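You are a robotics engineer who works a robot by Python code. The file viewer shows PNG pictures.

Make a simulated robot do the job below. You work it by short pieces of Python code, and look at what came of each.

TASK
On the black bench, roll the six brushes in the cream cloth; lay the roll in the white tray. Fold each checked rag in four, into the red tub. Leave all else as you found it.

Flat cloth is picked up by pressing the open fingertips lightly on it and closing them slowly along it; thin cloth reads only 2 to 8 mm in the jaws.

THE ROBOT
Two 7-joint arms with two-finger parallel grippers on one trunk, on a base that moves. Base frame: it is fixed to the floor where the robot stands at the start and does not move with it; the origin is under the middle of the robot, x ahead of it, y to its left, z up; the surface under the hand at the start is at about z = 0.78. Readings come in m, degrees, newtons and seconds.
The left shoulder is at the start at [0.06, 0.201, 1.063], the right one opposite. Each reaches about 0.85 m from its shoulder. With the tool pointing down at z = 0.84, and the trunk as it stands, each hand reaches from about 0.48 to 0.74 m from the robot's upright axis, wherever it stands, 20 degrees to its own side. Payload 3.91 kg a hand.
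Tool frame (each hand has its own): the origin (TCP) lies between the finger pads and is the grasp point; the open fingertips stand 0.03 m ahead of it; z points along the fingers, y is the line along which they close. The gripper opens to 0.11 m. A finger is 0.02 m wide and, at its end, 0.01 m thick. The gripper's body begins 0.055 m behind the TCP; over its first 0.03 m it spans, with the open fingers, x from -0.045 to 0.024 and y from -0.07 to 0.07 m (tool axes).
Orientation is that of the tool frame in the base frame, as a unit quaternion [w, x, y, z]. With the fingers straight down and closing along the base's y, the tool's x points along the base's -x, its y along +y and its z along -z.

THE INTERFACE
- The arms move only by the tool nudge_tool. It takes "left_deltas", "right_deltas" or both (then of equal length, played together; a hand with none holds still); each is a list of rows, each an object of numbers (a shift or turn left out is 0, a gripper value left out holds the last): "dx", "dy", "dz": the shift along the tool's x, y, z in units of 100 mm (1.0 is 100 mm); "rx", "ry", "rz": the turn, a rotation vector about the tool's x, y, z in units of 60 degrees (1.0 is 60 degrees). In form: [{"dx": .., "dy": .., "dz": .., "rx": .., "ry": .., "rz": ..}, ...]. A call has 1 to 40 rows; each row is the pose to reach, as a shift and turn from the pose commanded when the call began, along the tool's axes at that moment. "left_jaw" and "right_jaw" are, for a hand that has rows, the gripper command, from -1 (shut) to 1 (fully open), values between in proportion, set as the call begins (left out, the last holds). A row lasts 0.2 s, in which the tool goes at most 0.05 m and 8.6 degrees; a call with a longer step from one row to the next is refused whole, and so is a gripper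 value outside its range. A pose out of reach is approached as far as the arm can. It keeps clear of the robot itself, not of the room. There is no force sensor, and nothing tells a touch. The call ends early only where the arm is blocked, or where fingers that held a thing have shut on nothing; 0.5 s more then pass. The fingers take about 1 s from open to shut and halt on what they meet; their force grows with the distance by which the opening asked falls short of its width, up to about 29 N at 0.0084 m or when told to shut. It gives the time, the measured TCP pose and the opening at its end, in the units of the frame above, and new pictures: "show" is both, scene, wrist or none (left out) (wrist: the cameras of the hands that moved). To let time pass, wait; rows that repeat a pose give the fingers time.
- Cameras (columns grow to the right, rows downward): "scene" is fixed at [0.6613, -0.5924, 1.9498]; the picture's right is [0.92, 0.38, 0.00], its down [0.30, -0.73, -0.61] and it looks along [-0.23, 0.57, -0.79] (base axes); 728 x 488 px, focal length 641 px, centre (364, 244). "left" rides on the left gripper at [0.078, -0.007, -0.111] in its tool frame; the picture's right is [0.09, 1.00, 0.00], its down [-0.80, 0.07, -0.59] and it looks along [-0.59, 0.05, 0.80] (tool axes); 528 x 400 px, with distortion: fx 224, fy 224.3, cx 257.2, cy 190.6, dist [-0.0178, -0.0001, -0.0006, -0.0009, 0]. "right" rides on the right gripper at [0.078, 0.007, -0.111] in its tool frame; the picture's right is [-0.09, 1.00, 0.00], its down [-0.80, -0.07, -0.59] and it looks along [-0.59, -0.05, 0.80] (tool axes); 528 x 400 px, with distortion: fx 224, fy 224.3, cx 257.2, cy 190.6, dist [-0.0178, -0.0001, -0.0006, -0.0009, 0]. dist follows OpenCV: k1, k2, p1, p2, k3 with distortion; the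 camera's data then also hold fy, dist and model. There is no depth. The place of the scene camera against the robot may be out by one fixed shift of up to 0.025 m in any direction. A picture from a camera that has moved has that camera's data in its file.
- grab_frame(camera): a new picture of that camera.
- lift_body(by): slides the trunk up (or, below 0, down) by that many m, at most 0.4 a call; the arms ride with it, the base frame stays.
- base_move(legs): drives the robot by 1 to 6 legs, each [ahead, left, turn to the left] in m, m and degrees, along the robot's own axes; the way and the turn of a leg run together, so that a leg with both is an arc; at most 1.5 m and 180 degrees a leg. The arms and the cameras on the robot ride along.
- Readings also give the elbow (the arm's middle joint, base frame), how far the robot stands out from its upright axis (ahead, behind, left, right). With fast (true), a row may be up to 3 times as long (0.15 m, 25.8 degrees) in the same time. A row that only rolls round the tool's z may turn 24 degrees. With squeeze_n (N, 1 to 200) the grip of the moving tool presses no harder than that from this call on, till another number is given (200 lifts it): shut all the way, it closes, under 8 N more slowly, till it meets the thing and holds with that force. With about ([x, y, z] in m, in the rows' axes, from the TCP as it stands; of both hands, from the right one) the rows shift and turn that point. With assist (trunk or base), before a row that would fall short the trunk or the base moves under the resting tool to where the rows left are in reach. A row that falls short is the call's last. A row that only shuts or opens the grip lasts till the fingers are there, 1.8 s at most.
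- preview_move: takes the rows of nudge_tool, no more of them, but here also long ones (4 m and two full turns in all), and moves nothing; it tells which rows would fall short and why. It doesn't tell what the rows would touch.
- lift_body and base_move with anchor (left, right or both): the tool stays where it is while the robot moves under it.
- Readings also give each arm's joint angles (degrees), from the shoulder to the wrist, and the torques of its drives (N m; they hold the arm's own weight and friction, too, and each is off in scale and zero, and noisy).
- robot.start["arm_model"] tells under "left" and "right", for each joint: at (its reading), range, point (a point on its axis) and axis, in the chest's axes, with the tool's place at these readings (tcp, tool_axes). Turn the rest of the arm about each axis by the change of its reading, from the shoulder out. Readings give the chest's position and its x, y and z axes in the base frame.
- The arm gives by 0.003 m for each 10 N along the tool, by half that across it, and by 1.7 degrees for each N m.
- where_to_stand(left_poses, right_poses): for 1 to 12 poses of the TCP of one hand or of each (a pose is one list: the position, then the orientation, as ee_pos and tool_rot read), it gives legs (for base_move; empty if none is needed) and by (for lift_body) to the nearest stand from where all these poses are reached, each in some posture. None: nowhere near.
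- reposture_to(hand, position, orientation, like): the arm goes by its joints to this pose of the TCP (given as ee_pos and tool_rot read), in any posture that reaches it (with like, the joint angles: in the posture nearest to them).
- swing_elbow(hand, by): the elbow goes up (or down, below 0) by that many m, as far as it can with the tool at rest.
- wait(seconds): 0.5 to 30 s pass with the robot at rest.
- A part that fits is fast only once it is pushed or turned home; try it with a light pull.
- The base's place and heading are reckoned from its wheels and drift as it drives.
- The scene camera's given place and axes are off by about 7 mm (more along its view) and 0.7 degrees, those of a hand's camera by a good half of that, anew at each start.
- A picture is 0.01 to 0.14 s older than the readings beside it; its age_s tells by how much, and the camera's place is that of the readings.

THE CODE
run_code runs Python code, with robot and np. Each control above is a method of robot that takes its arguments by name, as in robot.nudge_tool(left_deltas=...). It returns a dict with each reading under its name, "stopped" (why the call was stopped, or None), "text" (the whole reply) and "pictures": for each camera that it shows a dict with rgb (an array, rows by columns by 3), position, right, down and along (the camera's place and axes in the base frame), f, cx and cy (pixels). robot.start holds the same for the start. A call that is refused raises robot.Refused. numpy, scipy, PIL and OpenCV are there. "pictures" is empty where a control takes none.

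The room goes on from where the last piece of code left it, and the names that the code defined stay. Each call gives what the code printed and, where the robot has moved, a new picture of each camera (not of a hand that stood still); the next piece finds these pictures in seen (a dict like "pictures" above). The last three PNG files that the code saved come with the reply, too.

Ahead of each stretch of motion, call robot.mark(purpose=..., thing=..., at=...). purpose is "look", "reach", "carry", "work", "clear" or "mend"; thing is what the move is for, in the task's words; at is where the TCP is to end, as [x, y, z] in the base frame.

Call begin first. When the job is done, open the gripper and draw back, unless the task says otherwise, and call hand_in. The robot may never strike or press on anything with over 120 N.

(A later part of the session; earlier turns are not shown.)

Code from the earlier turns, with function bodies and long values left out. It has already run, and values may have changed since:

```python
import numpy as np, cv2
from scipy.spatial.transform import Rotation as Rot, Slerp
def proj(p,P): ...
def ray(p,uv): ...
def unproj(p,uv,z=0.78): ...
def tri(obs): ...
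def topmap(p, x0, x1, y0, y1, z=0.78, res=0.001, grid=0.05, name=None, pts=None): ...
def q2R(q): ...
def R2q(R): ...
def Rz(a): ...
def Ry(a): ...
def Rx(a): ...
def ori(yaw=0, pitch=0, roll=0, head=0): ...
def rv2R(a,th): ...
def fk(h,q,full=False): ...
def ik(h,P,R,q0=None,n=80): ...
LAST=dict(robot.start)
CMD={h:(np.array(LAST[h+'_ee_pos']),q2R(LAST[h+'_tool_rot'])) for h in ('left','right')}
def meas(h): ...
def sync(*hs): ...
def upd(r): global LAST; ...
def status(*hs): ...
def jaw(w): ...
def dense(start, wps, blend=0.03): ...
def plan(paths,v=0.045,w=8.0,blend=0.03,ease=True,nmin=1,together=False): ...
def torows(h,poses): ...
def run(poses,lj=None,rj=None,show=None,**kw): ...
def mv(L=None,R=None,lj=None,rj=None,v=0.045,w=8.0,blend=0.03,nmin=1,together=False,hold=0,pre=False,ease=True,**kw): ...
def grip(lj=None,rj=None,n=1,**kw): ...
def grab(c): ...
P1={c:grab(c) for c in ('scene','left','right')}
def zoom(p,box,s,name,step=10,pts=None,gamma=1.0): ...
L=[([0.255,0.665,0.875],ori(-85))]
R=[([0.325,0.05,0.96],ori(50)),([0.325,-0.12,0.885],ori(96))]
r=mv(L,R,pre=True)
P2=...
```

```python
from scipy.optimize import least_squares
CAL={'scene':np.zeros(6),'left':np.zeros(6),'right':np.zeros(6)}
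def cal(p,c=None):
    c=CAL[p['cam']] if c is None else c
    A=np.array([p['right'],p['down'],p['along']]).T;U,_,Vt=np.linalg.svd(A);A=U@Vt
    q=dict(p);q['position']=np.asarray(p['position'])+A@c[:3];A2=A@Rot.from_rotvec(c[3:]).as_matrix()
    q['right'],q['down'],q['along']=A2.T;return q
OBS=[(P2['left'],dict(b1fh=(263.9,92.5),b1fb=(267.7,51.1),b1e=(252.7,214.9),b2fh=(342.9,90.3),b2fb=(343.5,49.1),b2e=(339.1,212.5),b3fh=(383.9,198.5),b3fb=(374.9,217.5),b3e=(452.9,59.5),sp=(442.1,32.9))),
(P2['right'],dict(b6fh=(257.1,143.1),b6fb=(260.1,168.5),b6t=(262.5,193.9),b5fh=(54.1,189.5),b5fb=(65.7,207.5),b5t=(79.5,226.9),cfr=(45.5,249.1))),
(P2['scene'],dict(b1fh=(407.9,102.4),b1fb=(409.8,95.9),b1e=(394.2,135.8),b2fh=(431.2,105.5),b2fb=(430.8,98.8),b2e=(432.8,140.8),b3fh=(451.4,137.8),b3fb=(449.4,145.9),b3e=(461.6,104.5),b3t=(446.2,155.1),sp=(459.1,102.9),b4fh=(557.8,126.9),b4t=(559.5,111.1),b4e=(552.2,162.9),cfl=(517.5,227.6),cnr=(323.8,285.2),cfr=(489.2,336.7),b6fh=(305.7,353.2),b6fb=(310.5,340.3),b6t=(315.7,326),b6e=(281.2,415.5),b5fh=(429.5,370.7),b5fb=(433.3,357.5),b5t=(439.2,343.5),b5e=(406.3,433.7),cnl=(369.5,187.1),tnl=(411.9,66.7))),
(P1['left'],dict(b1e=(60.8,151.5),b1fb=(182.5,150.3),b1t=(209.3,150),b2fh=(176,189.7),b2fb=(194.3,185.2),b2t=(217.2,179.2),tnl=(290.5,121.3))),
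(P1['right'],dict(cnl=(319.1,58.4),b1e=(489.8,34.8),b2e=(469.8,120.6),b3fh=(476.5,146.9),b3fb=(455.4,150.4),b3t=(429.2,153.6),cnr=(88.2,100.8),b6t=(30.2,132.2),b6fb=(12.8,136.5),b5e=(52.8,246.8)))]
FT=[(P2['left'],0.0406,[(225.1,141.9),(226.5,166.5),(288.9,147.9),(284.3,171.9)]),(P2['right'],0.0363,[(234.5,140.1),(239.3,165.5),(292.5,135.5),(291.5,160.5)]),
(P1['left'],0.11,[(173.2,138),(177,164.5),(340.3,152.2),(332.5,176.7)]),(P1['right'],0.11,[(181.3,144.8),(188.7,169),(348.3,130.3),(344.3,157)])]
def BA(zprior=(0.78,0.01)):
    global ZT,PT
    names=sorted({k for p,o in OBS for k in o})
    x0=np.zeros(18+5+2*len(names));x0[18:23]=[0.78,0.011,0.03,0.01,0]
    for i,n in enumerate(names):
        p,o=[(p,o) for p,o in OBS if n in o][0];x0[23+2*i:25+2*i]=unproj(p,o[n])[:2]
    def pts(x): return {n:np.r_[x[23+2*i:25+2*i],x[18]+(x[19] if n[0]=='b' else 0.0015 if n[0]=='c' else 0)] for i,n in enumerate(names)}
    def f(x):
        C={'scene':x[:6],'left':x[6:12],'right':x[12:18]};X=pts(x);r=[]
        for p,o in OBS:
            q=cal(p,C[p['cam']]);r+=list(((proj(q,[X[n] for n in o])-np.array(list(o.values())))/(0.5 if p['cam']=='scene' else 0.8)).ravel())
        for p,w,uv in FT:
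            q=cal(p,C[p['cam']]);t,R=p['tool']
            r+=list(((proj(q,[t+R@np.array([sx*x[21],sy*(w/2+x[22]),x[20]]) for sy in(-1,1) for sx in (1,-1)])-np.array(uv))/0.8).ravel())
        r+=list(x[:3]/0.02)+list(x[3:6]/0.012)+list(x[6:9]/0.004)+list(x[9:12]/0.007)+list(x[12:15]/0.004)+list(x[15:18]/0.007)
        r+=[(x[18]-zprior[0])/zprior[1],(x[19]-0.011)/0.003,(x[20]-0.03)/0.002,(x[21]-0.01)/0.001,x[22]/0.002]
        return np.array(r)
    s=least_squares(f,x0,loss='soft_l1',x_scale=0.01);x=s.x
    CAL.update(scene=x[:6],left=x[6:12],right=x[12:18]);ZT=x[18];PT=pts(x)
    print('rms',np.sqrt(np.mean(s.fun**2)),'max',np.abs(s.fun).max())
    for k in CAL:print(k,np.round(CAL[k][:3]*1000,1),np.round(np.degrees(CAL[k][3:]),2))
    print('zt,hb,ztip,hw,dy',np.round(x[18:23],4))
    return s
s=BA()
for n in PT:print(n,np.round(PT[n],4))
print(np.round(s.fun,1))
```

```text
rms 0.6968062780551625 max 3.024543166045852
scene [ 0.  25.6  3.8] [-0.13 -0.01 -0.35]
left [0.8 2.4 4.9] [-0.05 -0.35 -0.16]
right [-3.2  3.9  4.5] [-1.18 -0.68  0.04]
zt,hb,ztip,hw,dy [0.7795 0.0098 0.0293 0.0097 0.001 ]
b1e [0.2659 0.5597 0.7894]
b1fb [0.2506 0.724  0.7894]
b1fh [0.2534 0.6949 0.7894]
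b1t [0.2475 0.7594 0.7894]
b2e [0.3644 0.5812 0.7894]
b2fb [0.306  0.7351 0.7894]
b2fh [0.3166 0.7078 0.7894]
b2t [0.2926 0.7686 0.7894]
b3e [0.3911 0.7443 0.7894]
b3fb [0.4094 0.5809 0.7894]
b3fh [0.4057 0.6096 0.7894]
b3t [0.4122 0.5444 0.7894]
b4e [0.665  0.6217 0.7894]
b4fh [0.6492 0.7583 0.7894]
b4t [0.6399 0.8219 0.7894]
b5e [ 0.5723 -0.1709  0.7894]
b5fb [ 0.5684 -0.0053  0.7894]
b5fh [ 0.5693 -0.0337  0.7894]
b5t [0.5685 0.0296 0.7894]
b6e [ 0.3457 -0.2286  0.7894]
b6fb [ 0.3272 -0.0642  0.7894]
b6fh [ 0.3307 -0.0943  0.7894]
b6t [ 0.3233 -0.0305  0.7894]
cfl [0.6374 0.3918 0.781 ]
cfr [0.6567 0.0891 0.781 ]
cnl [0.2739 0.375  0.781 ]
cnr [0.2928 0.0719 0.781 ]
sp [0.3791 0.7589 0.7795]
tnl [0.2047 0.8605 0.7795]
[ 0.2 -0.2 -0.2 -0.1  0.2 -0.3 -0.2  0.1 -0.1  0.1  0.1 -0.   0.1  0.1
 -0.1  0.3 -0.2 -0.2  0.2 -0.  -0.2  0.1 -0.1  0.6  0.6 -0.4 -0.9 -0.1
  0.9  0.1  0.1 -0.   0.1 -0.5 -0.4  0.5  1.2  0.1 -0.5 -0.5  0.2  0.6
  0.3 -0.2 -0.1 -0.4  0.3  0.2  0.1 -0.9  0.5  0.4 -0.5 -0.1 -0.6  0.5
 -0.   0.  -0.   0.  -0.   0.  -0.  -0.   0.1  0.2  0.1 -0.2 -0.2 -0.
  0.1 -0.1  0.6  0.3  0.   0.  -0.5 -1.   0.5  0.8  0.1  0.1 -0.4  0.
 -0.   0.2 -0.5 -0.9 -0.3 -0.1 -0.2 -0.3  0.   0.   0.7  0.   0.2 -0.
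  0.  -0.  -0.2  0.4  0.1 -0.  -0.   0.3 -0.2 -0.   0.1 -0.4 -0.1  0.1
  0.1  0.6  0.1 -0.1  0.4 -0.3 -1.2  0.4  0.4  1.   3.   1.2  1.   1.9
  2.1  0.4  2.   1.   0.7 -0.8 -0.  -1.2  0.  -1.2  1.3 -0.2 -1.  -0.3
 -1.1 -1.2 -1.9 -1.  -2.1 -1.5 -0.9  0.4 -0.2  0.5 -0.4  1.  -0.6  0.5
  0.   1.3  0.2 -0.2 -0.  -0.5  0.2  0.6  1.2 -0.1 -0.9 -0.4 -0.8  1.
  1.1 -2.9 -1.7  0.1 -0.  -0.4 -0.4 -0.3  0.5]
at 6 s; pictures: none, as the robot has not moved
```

```python
def brush(n):
    e,t=PT[n+'e'],PT[n+'t'];d=t-e
    if d[1]<0:d=-d
    return (e+t)/2,np.degrees(np.arctan2(-d[0],d[1]))
print(tri([(cal(P2['right']),(230,136)),(cal(P2['scene']),(317.3,361))]))
c1,a1=brush('b1');c6,a6=brush('b6');print(c1,a1,c6,a6)
ZG=ZT+0.0315
robot.mark(purpose='reach',thing='brushes',at=[c1[0],c1[1],ZG])
mv([([c1[0],c1[1],0.845],ori(-90+a1)),([c1[0],c1[1],ZG],ori(-90+a1))],[([c6[0],c6[1],0.85],ori(90+a6)),([c6[0],c6[1],ZG],ori(90+a6))],lj=0.032,rj=0.028,v=0.025,blend=0.01);status()
grip(0,0);status()
P3={c:grab(c) for c in ('scene','left','right')}
topmap(cal(P3['scene']),0.2,0.8,-0.3,0.9,name='m.png',z=ZT);
```

```text
(array([ 0.35787259, -0.09843728,  0.78309917]), [array([0. , 0.4]), array([-0.1,  0.2])])
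[0.25671065 0.65957113 0.78935406] 5.268818986086236 [ 0.33448545 -0.12952622  0.78935406] 6.453053334413123
left pos [0.2552 0.6583 0.8114] err mm [-1.5 -1.3  0.4] rot err 0.1 w 0.0324 q [44.1, 25.1, -4.2, 128.1, -45.4, 16.3, -89.4] tq [-1.92, -9.96, 0.74, -1.58, -0.1, -0.02, 0.08]
right pos [ 0.3344 -0.1304  0.8108] err mm [-0.1 -0.9 -0.2] rot err 0.3 w 0.0281 q [21.6, 32.2, -14.8, 118.9, -25.2, 20.2, -107.2] tq [-3.89, -12.46, -0.03, -1.85, -0.05, -0.01, 0.0]
t 7.5 stopped None chest [0.0016, 0.2511, 1.0628]
left pos [0.2547 0.659  0.812 ] err mm [-2.  -0.6  1. ] rot err 0.2 w 0.0137 q [44.4, 25.0, -4.0, 128.1, -45.2, 16.5, -89.7] tq [-1.82, -10.03, 0.71, -1.59, -0.09, -0.01, 0.12]
right pos [ 0.3343 -0.1306  0.8104] err mm [-0.2 -1.1 -0.6] rot err 0.3 w 0.0137 q [21.7, 32.3, -14.8, 118.9, -25.2, 20.2, -107.3] tq [-3.43, -12.0, 0.19, -2.06, -0.05, -0.04, -0.03]
t 8.5 stopped None chest [0.0015, 0.2511, 1.0628]
at 9 s; pictures: scene, right, left, m.png
```

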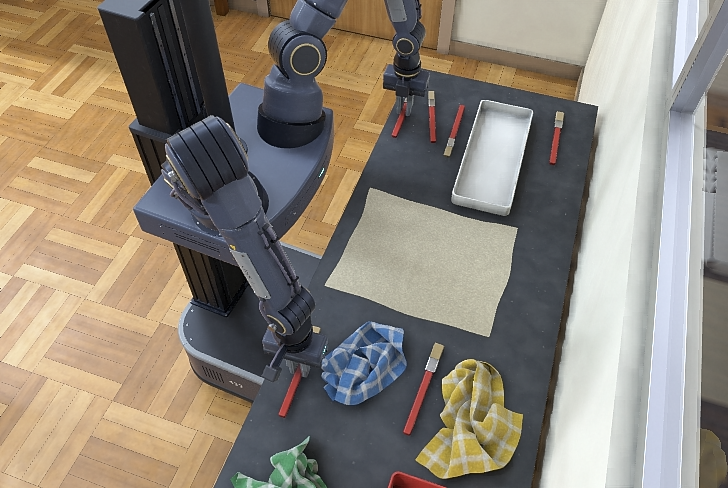

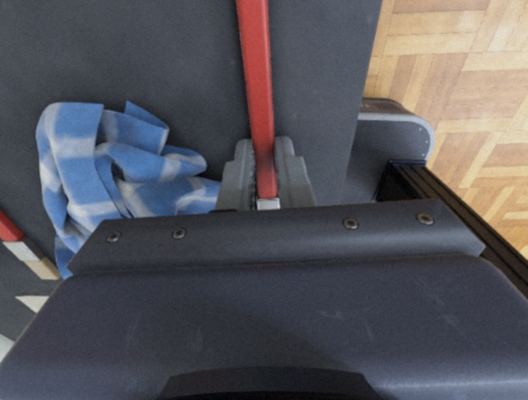

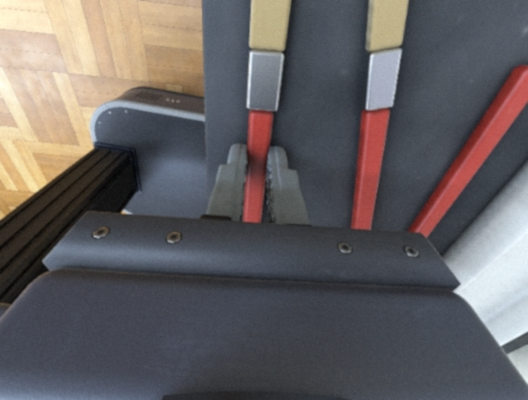

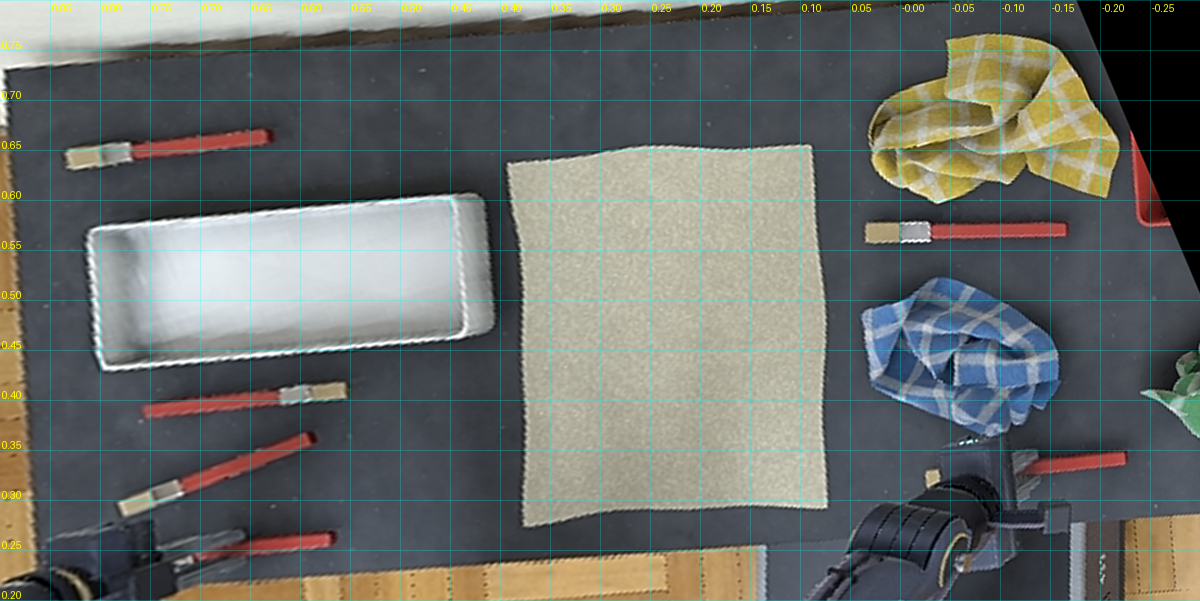

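```python
H=2.5;O=np.array([0.51,0.230,0])
def C(u,v,z): return O+Rz(H)@np.array([u,v,0])+np.array([0,0,z])
OL=ori(-90,head=H);OR=ori(90,head=H)
UA,UB=0.012,-0.0175
def zl(k): return ZG+0.0035+0.0103*k
pl=CMD['left'];pr=CMD['right']
L=[(pl[0]+[0,0,0.05],pl[1]),([0.37,0.36,0.875],OL),(C(UA,0,0.86),OL),(C(UA,0,zl(0)+0.008),OL)]
R=[(pr[0]+[0,0,0.085],pr[1]),([0.42,-0.05,0.90],OR)]
r=mv(L,R,pre=True)
if 'every row' in r['text']:
    robot.mark(purpose='carry',thing='brushes',at=C(UA,0,zl(0)).tolist())
    ps=plan({'left':L,'right':R},blend=0.025)
    ps['left']+=[(C(UA,0,zl(0)+0.002),OL),(C(UA,0,zl(0)),OL)];ps['right']+=[ps['right'][-1]]*2
    run(ps);status()
```

```text
15 rows: every row is in reach
left pos [0.5207 0.229  0.8144] err mm [-1.3 -1.5 -0.1] rot err 0.2 w 0.0137 q [-14.4, 67.5, 13.7, 76.6, -41.3, 52.3, -36.4] tq [-4.19, -15.21, 4.41, -5.53, 0.02, -0.02, -0.01]
right pos [ 0.4199 -0.0516  0.8996] err mm [-0.1 -1.6 -0.4] rot err 0.3 w 0.0137 q [2.9, 27.5, -11.7, 109.7, -21.7, 40.7, -90.1] tq [-3.76, -11.3, 0.9, -3.99, -0.04, -0.02, -0.07]
t 12.2 stopped None chest [0.0025, 0.2501, 1.0629]
at 12 s; pictures: scene, right, left
```

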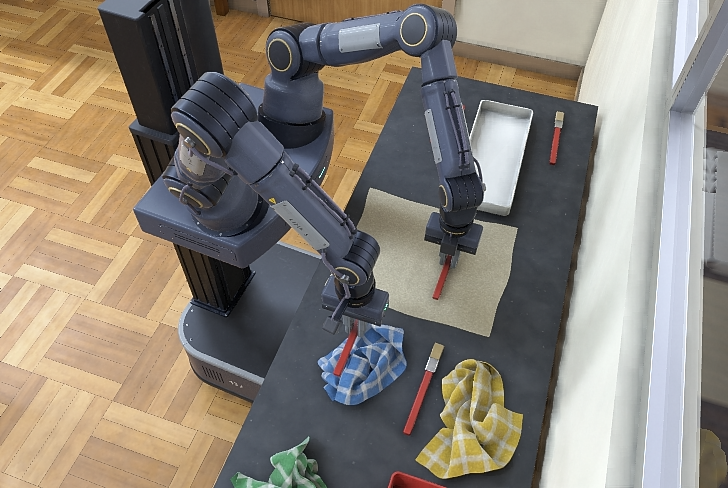

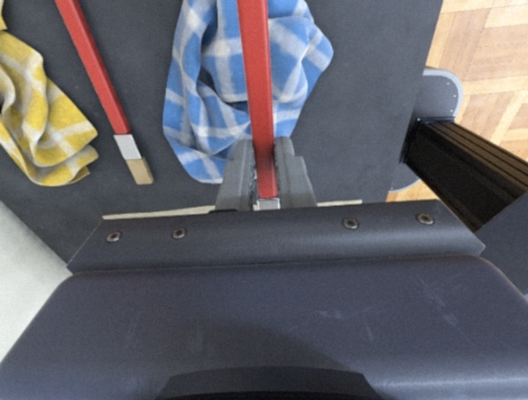

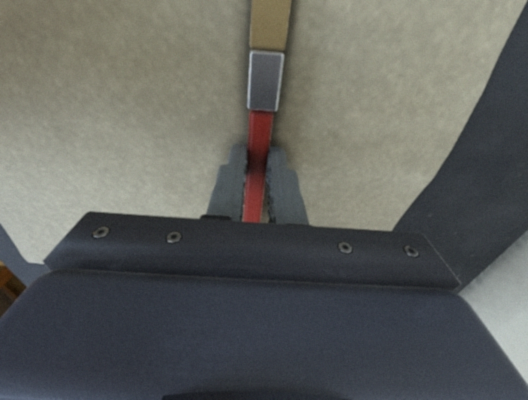

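```python
UA,UB=0.0112,-0.0185
c2,a2=brush('b2');c5,a5=brush('b5');c3,a3=brush('b3');c4,a4=brush('b4')
robot.mark(purpose='clear',thing='brushes',at=CMD['left'][0].tolist())
grip(lj=0.021)
pl=CMD['left']
L=[(pl[0]+[0,0,0.055],OL),([0.40,0.42,0.885],ori(-90+a2/2)),([c2[0],c2[1],0.86],ori(-90+a2))]
R=[(C(UB-0.03,-0.14,0.89),OR),(C(UB,0,0.86),OR),(C(UB,0,zl(0)+0.008),OR)]
robot.mark(purpose='carry',thing='brushes',at=C(UB,0,zl(0)).tolist())
ps=plan({'left':L,'right':R},blend=0.025)
ps['right']+=[(C(UB,0,zl(0)+0.002),OR),(C(UB,0,zl(0)),OR)];ps['left']+=[ps['left'][-1]]*2
print(min(np.linalg.norm(a[0][:2]-b[0][:2]) for a,b in zip(ps['left'],ps['right'])))
run(ps);status()
P4={c:grab(c) for c in ('scene','left','right')}
topmap(cal(P4['left']),0.2,0.5,0.5,0.85,name='m.png',z=ZT+0.01,res=0.0005,pts=[c2,c3]);
```

```text
0.2714517815424868
left pos [0.328  0.6734 0.8612] err mm [-0.5 -1.5  1.2] rot err 0.2 w 0.0215 q [43.0, 22.2, 5.8, 116.2, -33.8, 33.5, -79.3] tq [-2.1, -10.74, 2.17, -4.29, 0.01, 0.02, 0.0]
right pos [0.4905 0.2287 0.8149] err mm [-1.  -0.5  0.4] rot err 0.3 w 0.0137 q [-25.2, 61.0, -7.8, 88.2, -18.6, 39.8, -56.9] tq [-5.23, -16.61, 0.74, -4.04, -0.03, 0.06, -0.04]
t 17.2 stopped None chest [0.0021, 0.2521, 1.0629]
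at 17 s; pictures: scene, right, left, m.png
```

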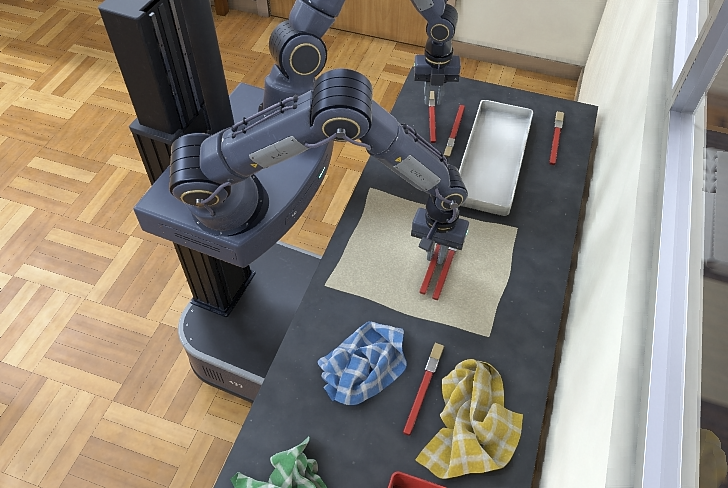

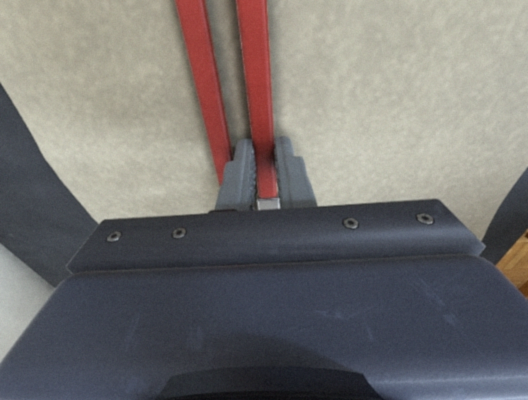

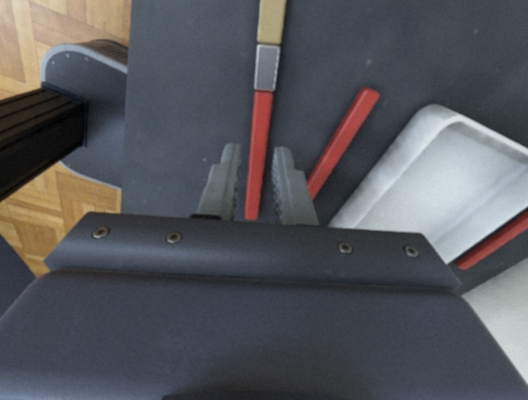

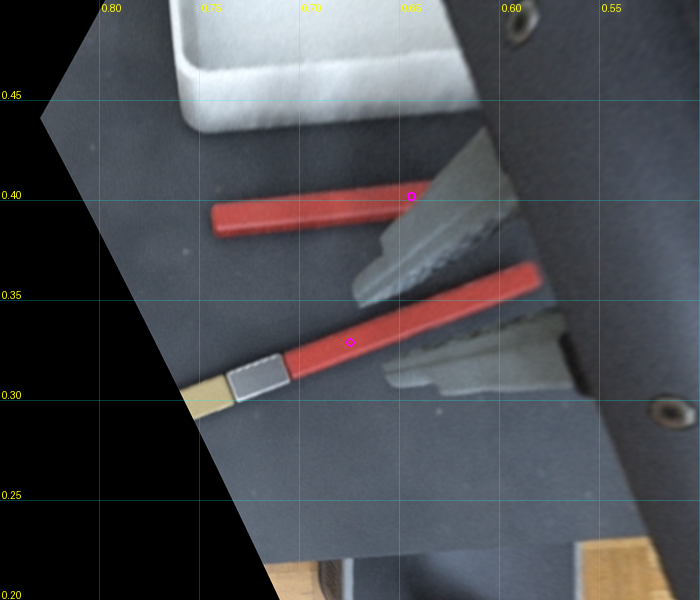

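```python
robot.mark(purpose='reach',thing='brushes',at=[c2[0],c2[1],ZG])
mv([([c2[0],c2[1],ZG],ori(-90+a2))],[CMD['right']],lj=0.03,rj=0.021,v=0.02)
grip(lj=0);status()
assert 0.011<LAST['left_gripper_width']<0.017
pl=CMD['left'];pr=CMD['right']
L=[(pl[0]+[0,0,0.05],pl[1]),([0.40,0.40,0.88],OL),(C(UA,0,0.87),OL),(C(UA,0,zl(1)+0.008),OL)]
R=[(pr[0]+[0,0,0.06],OR),([c5[0],c5[1]+0.08,0.90],ori(90+a5)),([c5[0],c5[1],0.875],ori(90+a5))]
robot.mark(purpose='carry',thing='brushes',at=C(UA,0,zl(1)).tolist())
ps=plan({'left':L,'right':R},blend=0.025)
ps['left']+=[(C(UA,0,zl(1)+0.002),OL),(C(UA,0,zl(1)),OL)];ps['right']+=[ps['right'][-1]]*2
print(min(np.linalg.norm(a[0][:2]-b[0][:2]) for a,b in zip(ps['left'],ps['right'])))
run(ps);status()
P4={c:grab(c) for c in ('scene','left','right')}
topmap(cal(P4['right']),0.4,0.75,-0.35,0.05,name='m.png',z=ZT+0.01,res=0.0005,pts=[c5]);
```

```text
left pos [0.328  0.6737 0.8119] err mm [-0.5 -1.2  0.9] rot err 0.1 w 0.0137 q [41.8, 30.3, 1.8, 115.5, -38.8, 26.1, -75.2] tq [-2.52, -11.48, 1.41, -3.19, -0.15, 0.02, 0.1]
right pos [0.4908 0.2288 0.8155] err mm [-0.7 -0.4  1. ] rot err 0.3 w 0.0215 q [-25.2, 61.0, -7.7, 88.0, -18.6, 40.0, -56.9] tq [-5.44, -16.23, 0.69, -4.01, -0.05, 0.01, -0.02]
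t 19.3 stopped None chest [0.0021, 0.2522, 1.0629]
0.294436905675646
left pos [0.5196 0.229  0.8252] err mm [-1.6 -1.5  0.4] rot err 0.3 w 0.0137 q [-14.5, 66.0, 14.3, 77.4, -41.1, 53.1, -36.0] tq [-4.47, -15.27, 4.2, -5.32, -0.03, 0.06, 0.04]
right pos [ 0.5698 -0.0715  0.8743] err mm [-0.6 -0.8 -0.7] rot err 0.5 w 0.0215 q [7.7, 49.1, -6.7, 72.8, -17.4, 55.4, -94.1] tq [-6.08, -16.76, 0.85, -5.4, -0.05, 0.03, 0.01]
t 23.5 stopped None chest [0.0029, 0.2502, 1.0627]
at 24 s; pictures: scene, right, left, m.png
```

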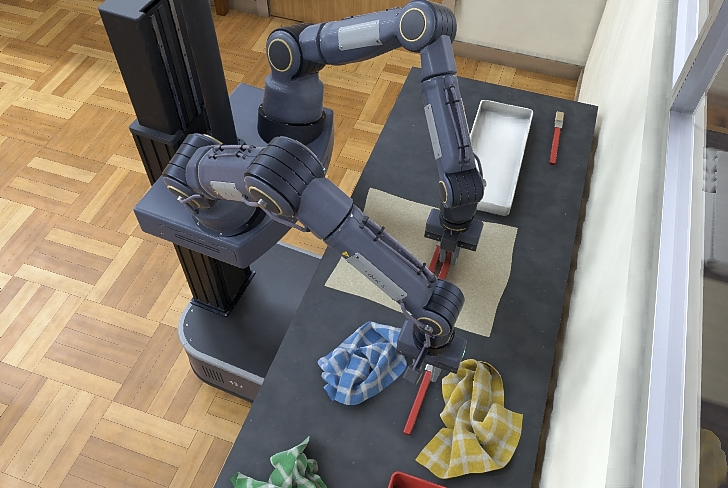

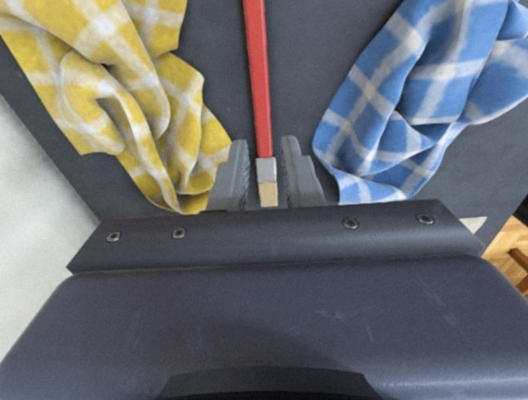

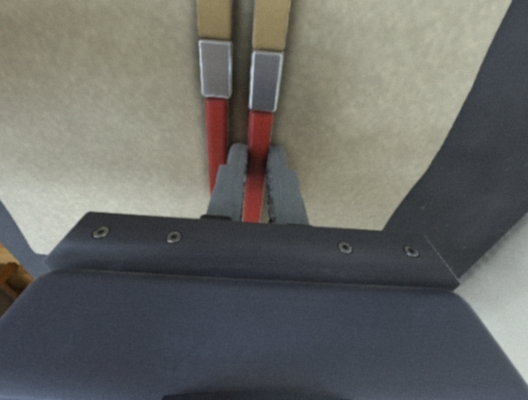

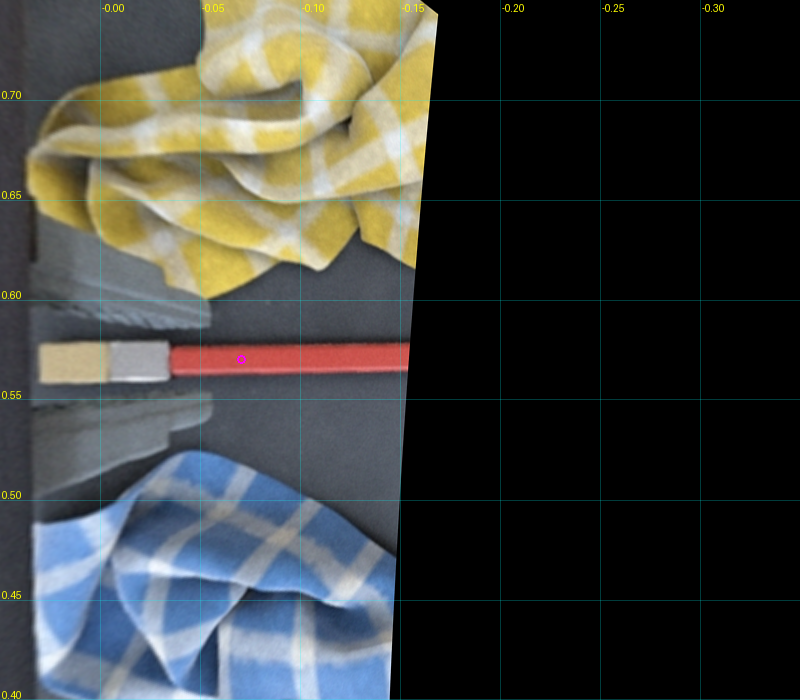

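```python
robot.mark(purpose='reach',thing='brushes',at=[c5[0],c5[1],ZG])
mv([CMD['left']],[([c5[0],c5[1],ZG],ori(90+a5))],lj=0.021,rj=0.028,v=0.022)
grip(rj=0);status()
assert 0.011<LAST['right_gripper_width']<0.017
pl=CMD['left'];pr=CMD['right']
L=[(pl[0]+[0,0,0.055],OL),([0.43,0.50,0.89],ori(-90+a3)),([c3[0],c3[1],0.865],ori(-90+a3))]
R=[(pr[0]+[0,0,0.075],pr[1]),(C(UB,0,0.88),OR),(C(UB,0,zl(1)+0.008),OR)]
robot.mark(purpose='carry',thing='brushes',at=C(UB,0,zl(1)).tolist())
ps=plan({'left':L,'right':R},blend=0.025)
ps['right']+=[(C(UB,0,zl(1)+0.002),OR),(C(UB,0,zl(1)),OR)];ps['left']+=[ps['left'][-1]]*2
print(min(np.linalg.norm(a[0][:2]-b[0][:2]) for a,b in zip(ps['left'],ps['right'])))
run(ps);status()
P4={c:grab(c) for c in ('scene','left','right')}
topmap(cal(P4['left']),0.25,0.7,0.5,0.85,name='m.png',z=ZT+0.01,res=0.0005,pts=[c3,c4]);
```

```text
left pos [0.5196 0.2291 0.8246] err mm [-1.6 -1.4 -0.2] rot err 0.3 w 0.0215 q [-14.5, 66.1, 14.3, 77.3, -41.1, 53.2, -36.0] tq [-4.52, -15.25, 4.02, -5.63, -0.05, -0.01, 0.01]
right pos [ 0.5696 -0.0708  0.8108] err mm [-0.8 -0.1 -0.2] rot err 0.3 w 0.0137 q [9.7, 55.9, -7.1, 72.6, -18.4, 48.4, -93.3] tq [-6.08, -18.07, 0.81, -4.69, -0.05, -0.01, -0.03]
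t 25.5 stopped None chest [0.003, 0.2501, 1.0627]
0.3051363447680635
left pos [0.4005 0.6425 0.8656] err mm [-1.1 -1.9  0.6] rot err 0.3 w 0.0215 q [37.3, 29.0, 12.4, 107.2, -38.1, 41.2, -82.4] tq [-2.92, -12.21, 2.83, -4.62, -0.06, -0.04, 0.03]
right pos [0.4911 0.2281 0.8258] err mm [-0.4 -1.1  1. ] rot err 0.3 w 0.0137 q [-25.3, 59.5, -7.4, 88.5, -18.8, 40.9, -56.8] tq [-5.39, -16.66, 0.85, -4.25, -0.04, 0.0, -0.03]
t 29.5 stopped None chest [0.0023, 0.252, 1.0629]
at 29 s; pictures: scene, right, left, m.png
```

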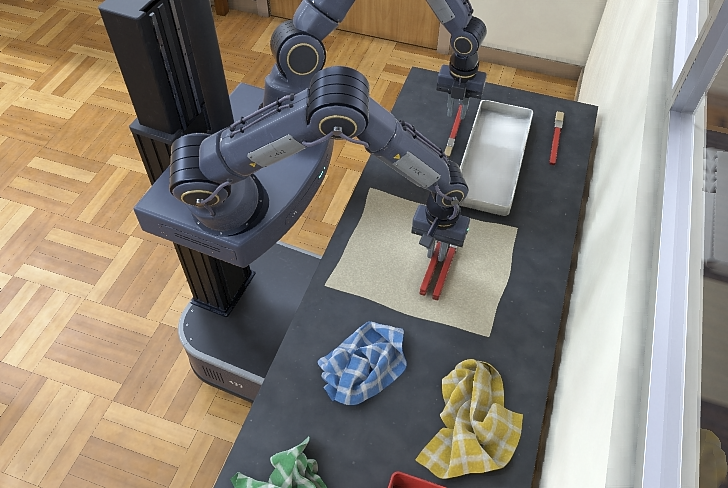

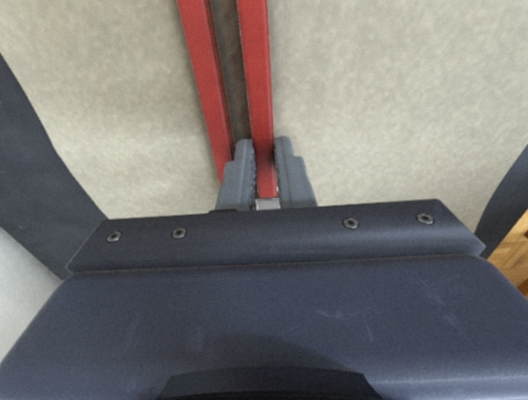

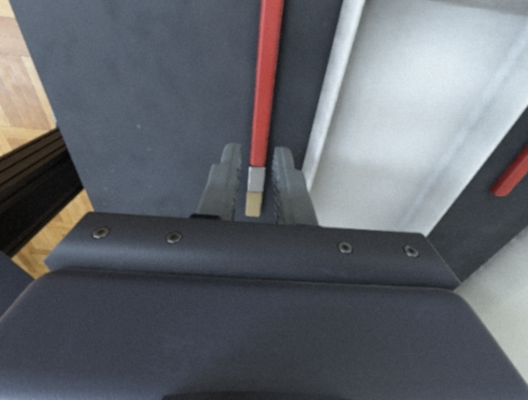

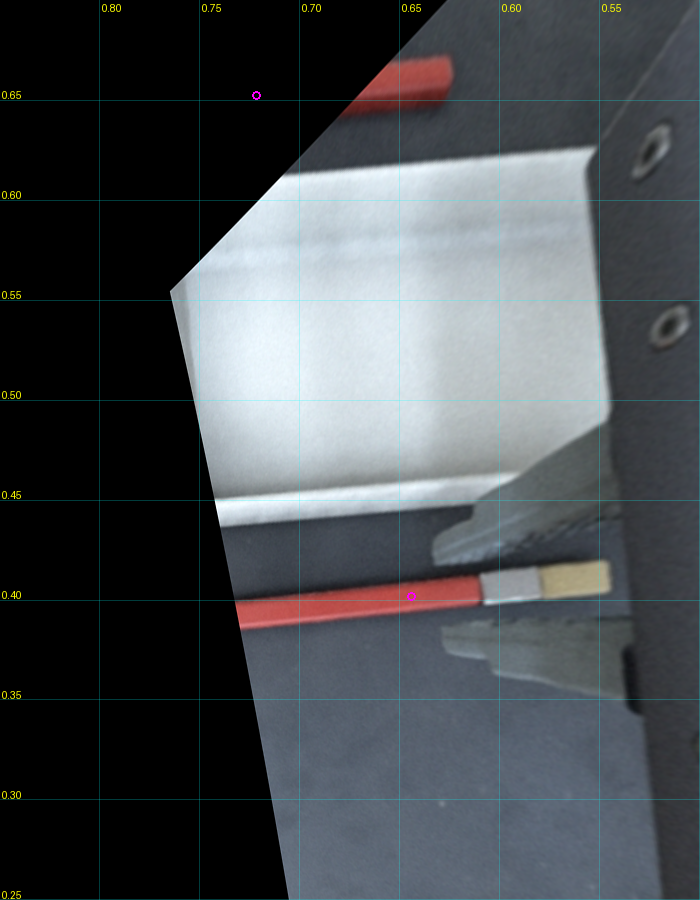

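```python
robot.mark(purpose='reach',thing='brushes',at=[c3[0],c3[1],ZG])
mv([([c3[0],c3[1],ZG],ori(-90+a3))],[CMD['right']],lj=0.028,rj=0.021,v=0.022)
grip(lj=0);status()
assert 0.011<LAST['left_gripper_width']<0.017
pl=CMD['left'];pr=CMD['right']
L=[(pl[0]+[-0.003,0,0.075],pl[1]),(C(UA,0,0.885),OL),(C(UA,0,zl(2)+0.008),OL)]
R=[(pr[0]+[0,0,0.055],OR),(C(0.09,-0.20,0.885),OR)]
robot.mark(purpose='carry',thing='brushes',at=C(UA,0,zl(2)).tolist())
ps=plan({'left':L,'right':R},blend=0.025)
ps['left']+=[(C(UA,0,zl(2)+0.002),OL),(C(UA,0,zl(2)),OL)];ps['right']+=[ps['right'][-1]]*2
print(min(np.linalg.norm(a[0][:2]-b[0][:2]) for a,b in zip(ps['left'],ps['right'])))
run(ps);status()
P4={c:grab(c) for c in ('scene','left','right')}
for roll,pitch in((0,0),(-10,0),(-15,0),(-10,-4)):
    o=ori(-90,pitch,roll,a4);t=np.array([c4[0],c4[1],ZT+0.003])-o[:,2]*0.03
    print(roll,pitch);mv([([0.62,0.6,0.9],o),(t+[0,0,0.04],o),(t,o)],pre=True)
```

```text
left pos [0.401  0.6431 0.8119] err mm [-0.6 -1.3  0.9] rot err 0.2 w 0.0137 q [36.6, 36.7, 8.5, 106.4, -42.7, 34.3, -78.8] tq [-2.79, -12.59, 3.08, -4.0, -0.04, -0.03, 0.04]
right pos [0.4911 0.2287 0.8252] err mm [-0.4 -0.5  0.4] rot err 0.3 w 0.0215 q [-25.4, 59.7, -7.4, 88.4, -18.8, 41.0, -56.7] tq [-5.38, -16.21, 0.72, -4.01, -0.01, 0.02, -0.04]
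t 31.6 stopped None chest [0.0023, 0.2522, 1.0629]
0.20592267738114292
left pos [0.5194 0.2293 0.8351] err mm [-1.8 -1.2 -0. ] rot err 0.1 w 0.0137 q [-14.2, 65.1, 15.4, 77.4, -41.4, 54.7, -36.0] tq [-4.35, -15.45, 4.46, -5.66, 0.01, 0.02, -0.01]
right pos [0.6082 0.0336 0.8848] err mm [-0.4 -0.5 -0.2] rot err 0.3 w 0.0215 q [-3.0, 55.6, -6.1, 65.3, -17.2, 60.0, -84.9] tq [-6.53, -18.5, 0.88, -5.17, -0.07, -0.06, -0.02]
t 35.8 stopped None chest [0.003, 0.2505, 1.0626]
0 0
14 rows: every row is in reach
-10 0
14 rows: every row is in reach
-15 0
14 rows: every row is in reach
-10 -4
14 rows: every row is in reach
at 36 s; pictures: scene, right, left
```

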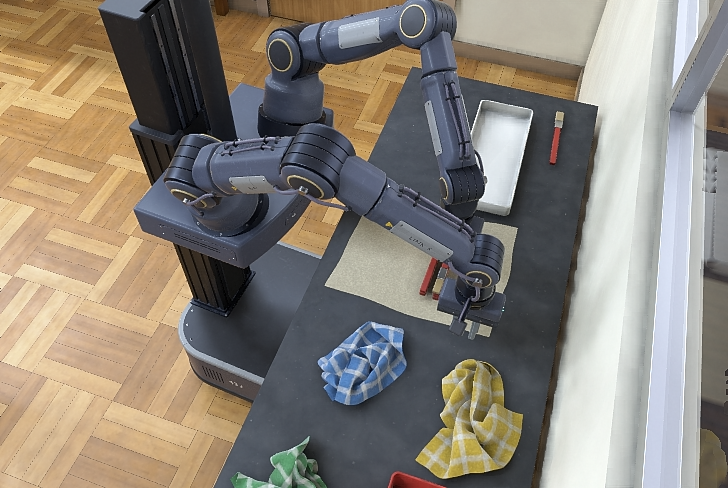

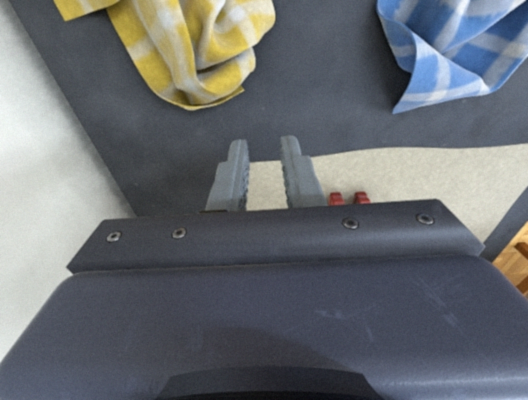

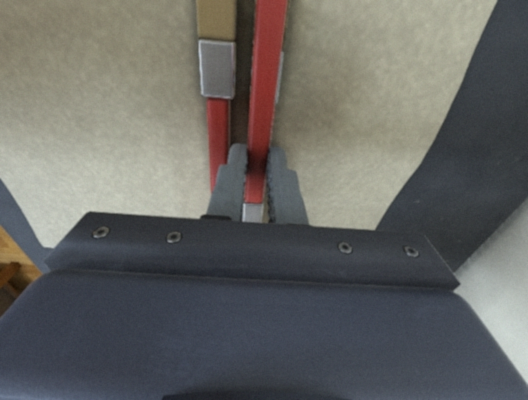

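```python
robot.mark(purpose='clear',thing='brushes',at=CMD['left'][0].tolist())
grip(lj=0.021)
o4=ori(-90,0,-8,a4);t4=np.array([c4[0],c4[1],ZT+0.003])-o4[:,2]*0.03
pl=CMD['left']
robot.mark(purpose='reach',thing='brushes',at=t4.tolist())
mv([(pl[0]+[0,0,0.06],OL),([0.63,0.62,0.895],o4),(t4+[0,0,0.05],o4)],blend=0.025);status()
P4={c:grab(c) for c in ('scene','left','right')}
topmap(cal(P4['left']),0.5,0.8,0.55,0.9,name='m.png',z=ZT+0.01,res=0.0005,pts=[c4,PT['b4e'],PT['b4fh']]);
```

```text
left pos [0.6526 0.7162 0.8639] err mm [-0.4 -1.4  1.7] rot err 0.1 w 0.0215 q [22.8, 70.9, 11.2, 23.6, -37.9, 78.5, -97.1] tq [-5.12, -18.48, 1.1, -7.57, -0.2, -0.01, 0.07]
right pos [0.6083 0.0345 0.8851] err mm [-0.3  0.4  0.1] rot err 0.3 w 0.0215 q [-3.0, 55.6, -6.1, 65.4, -17.2, 60.0, -84.9] tq [-6.38, -18.03, 0.92, -5.34, -0.04, -0.01, -0.04]
t 40.7 stopped None chest [0.0032, 0.2516, 1.0626]
at 41 s; pictures: scene, left, m.png
```

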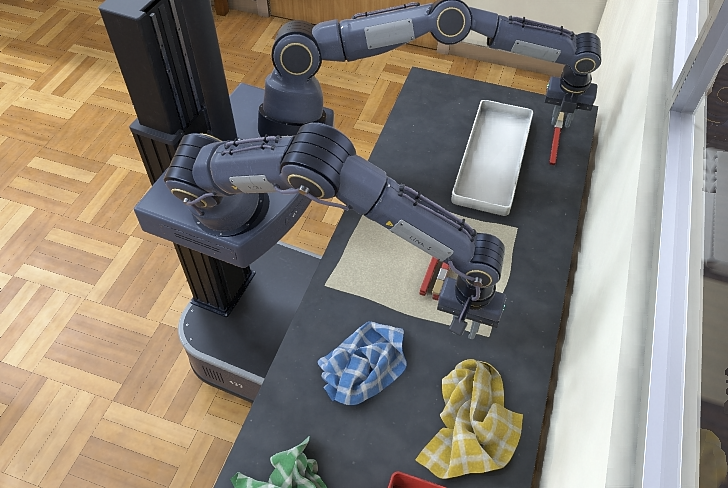

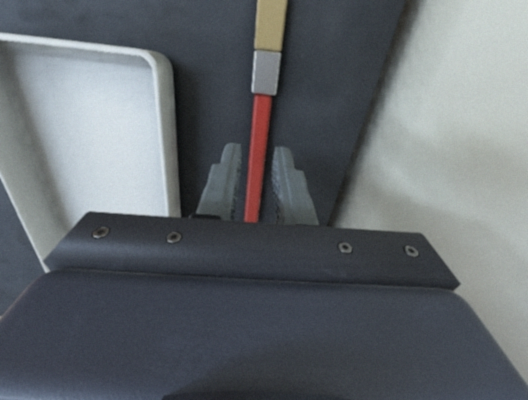

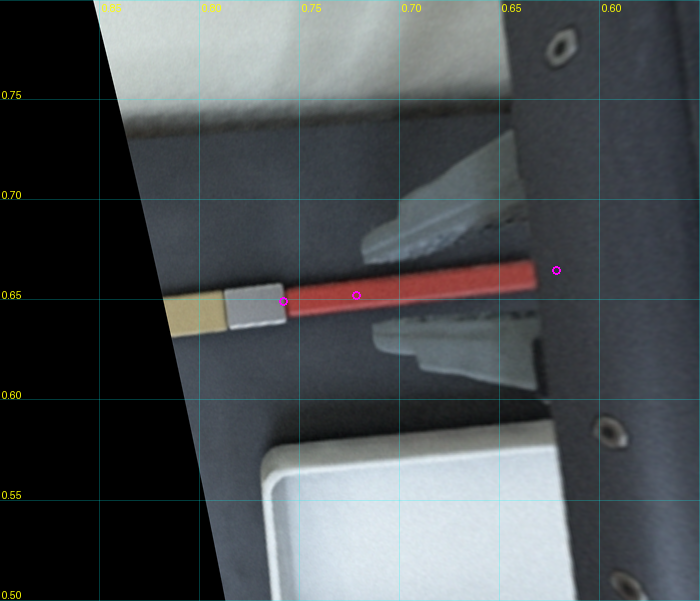

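```python
mv([(t4,o4)],lj=0.028,v=0.022)
grip(lj=0);status('left')
assert 0.011<LAST['left_gripper_width']<0.017
o4p=ori(-90,0,-8,H);e4=C(UB+0.0005,0,ZT+0.003+0.0035+0.0103*2)-o4p[:,2]*0.03
robot.mark(purpose='carry',thing='brushes',at=e4.tolist())
ps=plan({'left':[(t4+[-0.003,-0.005,0.075],o4),(e4+[0,0,0.055],o4p),(e4+[0,0,0.01],o4p)]},blend=0.025)
ps['left']+=[(e4+[0,0,0.003],o4p),(e4,o4p)]
run(ps);status()
P4={c:grab(c) for c in ('scene','left','right')}
```

```text
left pos [0.6526 0.7156 0.8134] err mm [-0.4 -2.   1.2] rot err 0.1 w 0.0137 q [24.0, 76.1, 10.6, 21.7, -37.8, 75.0, -97.0] tq [-4.98, -18.78, 1.06, -8.04, -0.21, -0.05, 0.04]
t 42.8 stopped None chest [0.0033, 0.2516, 1.0626]
left pos [0.4907 0.2235 0.8358] err mm [-1.5 -1.5 -0.5] rot err 0.2 w 0.0137 q [-20.3, 65.5, 12.7, 79.7, -43.8, 59.0, -28.9] tq [-3.83, -15.24, 3.69, -5.16, -0.12, 0.09, -0.02]
right pos [0.6083 0.0334 0.8849] err mm [-0.3 -0.7 -0.1] rot err 0.3 w 0.0215 q [-2.9, 55.7, -6.1, 65.3, -17.2, 59.9, -84.9] tq [-6.41, -17.98, 0.95, -5.44, -0.03, -0.01, -0.03]
t 47.1 stopped None chest [0.003, 0.2503, 1.0635]
at 47 s; pictures: scene, left
```

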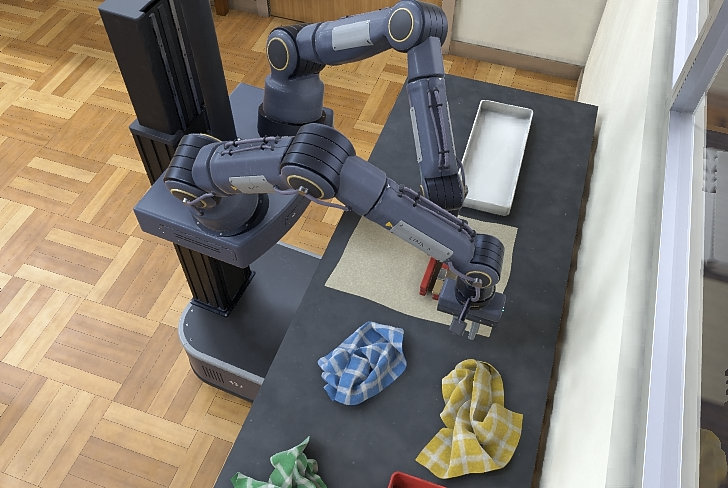

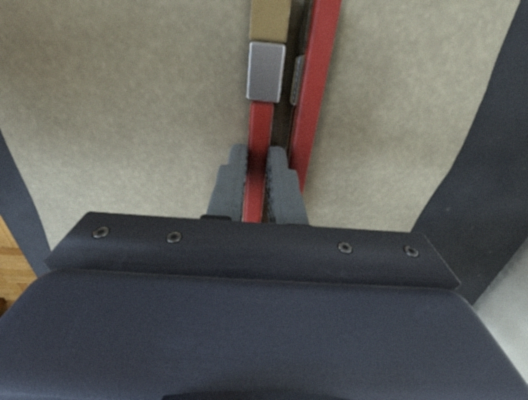

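```python
robot.mark(purpose='clear',thing='brushes',at=CMD['left'][0].tolist())
grip(lj=0.02)
pl=CMD['left']
UP=0.106;VP=0.085
L=[(pl[0]-pl[1][:,2]*0.045,pl[1]),(C(UP-0.02,VP,0.875),OL),(C(UP,VP,0.85),OL)]
R=[(C(UP,-VP,0.85),OR)]
robot.mark(purpose='reach',thing='cream cloth',at=C(UP,VP,0.81).tolist())
mv(L,R,rj=0.04,v=0.035,blend=0.02);status()
P5={c:grab(c) for c in ('scene','left','right')}
topmap(cal(P5['left']),0.42,0.75,0.1,0.48,name='m1.png',z=ZT+0.002,res=0.0005)
topmap(cal(P5['right']),0.42,0.75,0.0,0.35,name='m2.png',z=ZT+0.002,res=0.0005);
```

```text
left pos [0.6115 0.3175 0.8505] err mm [-0.7 -2.   0.5] rot err 0.2 w 0.0207 q [-4.8, 67.6, 16.2, 59.9, -39.3, 64.0, -54.5] tq [-5.09, -16.03, 3.92, -6.86, -0.05, 0.02, 0.07]
right pos [0.6193 0.1486 0.8505] err mm [-0.3 -1.1  0.5] rot err 0.4 w 0.0406 q [-12.1, 66.1, -5.4, 58.9, -17.0, 59.6, -74.2] tq [-6.88, -19.5, 0.93, -5.33, -0.03, 0.01, -0.01]
t 50.5 stopped None chest [0.0033, 0.2509, 1.0635]
at 50 s; pictures: scene, right, left, m1.png, m2.png
```

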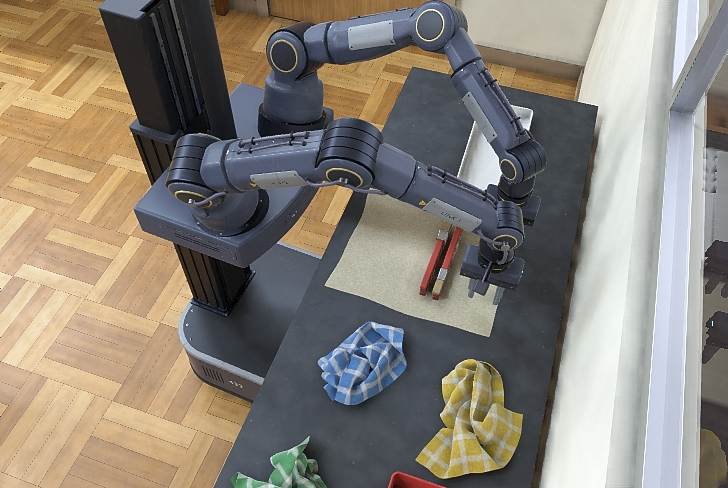

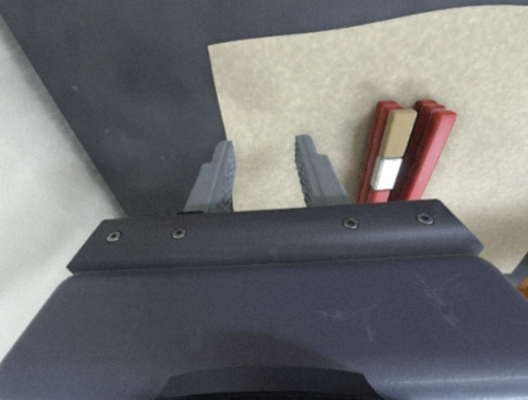

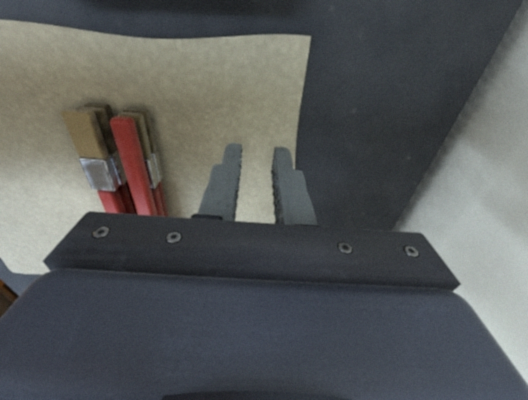

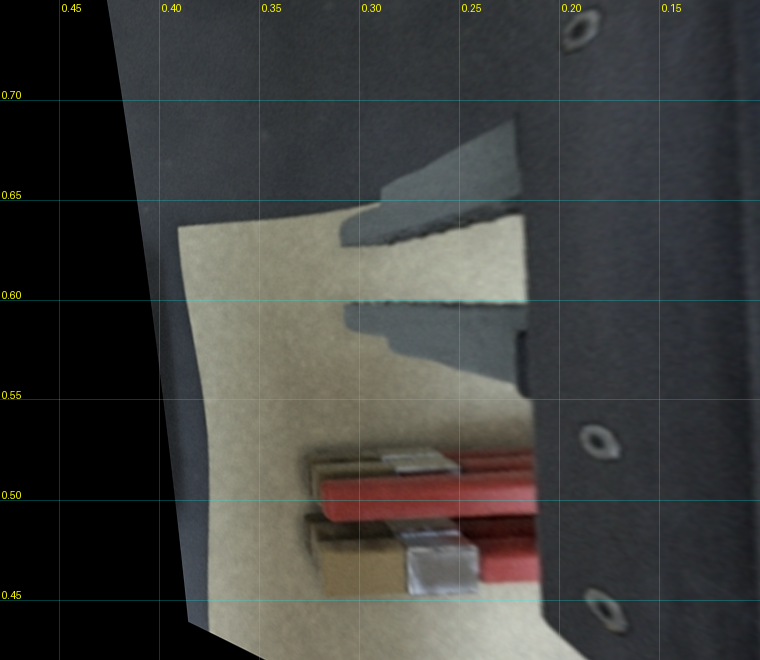

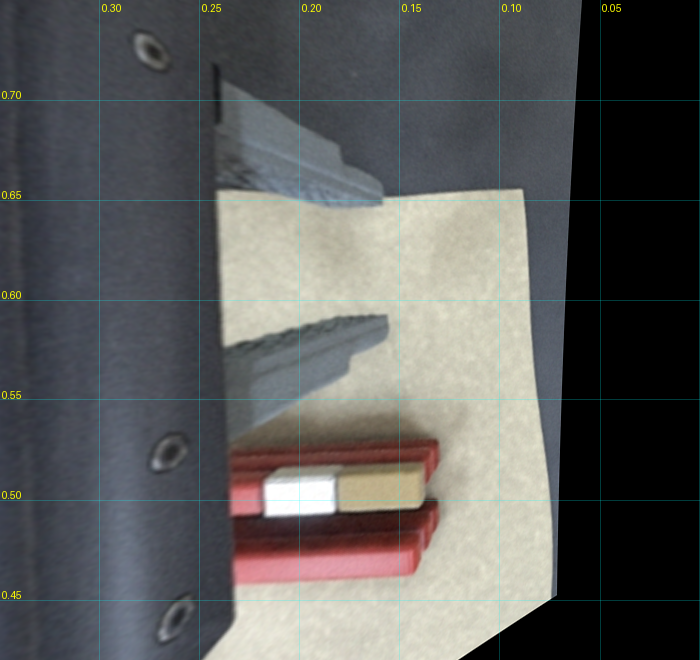

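```python
tq0={h:np.array(LAST[h+'_joint torques']) for h in('left','right')}
def force(h,tq0):
    q=LAST[h+'_joint angles'];p,r,pts,ax=fk(h,q,True);J=np.cross(ax,p-pts)[:4]
    d=(np.array(LAST[h+'_joint torques'])-tq0)[:4]
    return np.round(np.linalg.lstsq(J,-d,rcond=None)[0],1)
zs=[0.84,0.826,0.817,0.8125,0.8105,0.8095]
run({'left':[(C(UP,VP,z),OL) for z in zs],'right':[(C(UP,-VP,z),OR) for z in zs]},lj=0.04);status()
for h in tq0:print(h,force(h,tq0[h]))
```

```text
left pos [0.6105 0.3177 0.8109] err mm [-1.7 -1.8  1.4] rot err 0.2 w 0.0406 q [-4.0, 71.4, 14.9, 59.5, -40.2, 60.2, -54.2] tq [-4.51, -16.36, 3.36, -5.33, -0.11, 0.0, 0.08]
right pos [0.6188 0.1491 0.8104] err mm [-0.8 -0.6  0.9] rot err 0.3 w 0.0406 q [-10.8, 70.2, -5.5, 58.3, -17.5, 55.8, -73.9] tq [-6.62, -19.41, 0.57, -4.9, -0.05, 0.01, -0.04]
t 51.9 stopped None chest [0.0032, 0.251, 1.0636]
left [ 6.4 -2.8 -3.1]
right [ 1.3  0.8 -0.3]
at 52 s; pictures: scene, right, left
```

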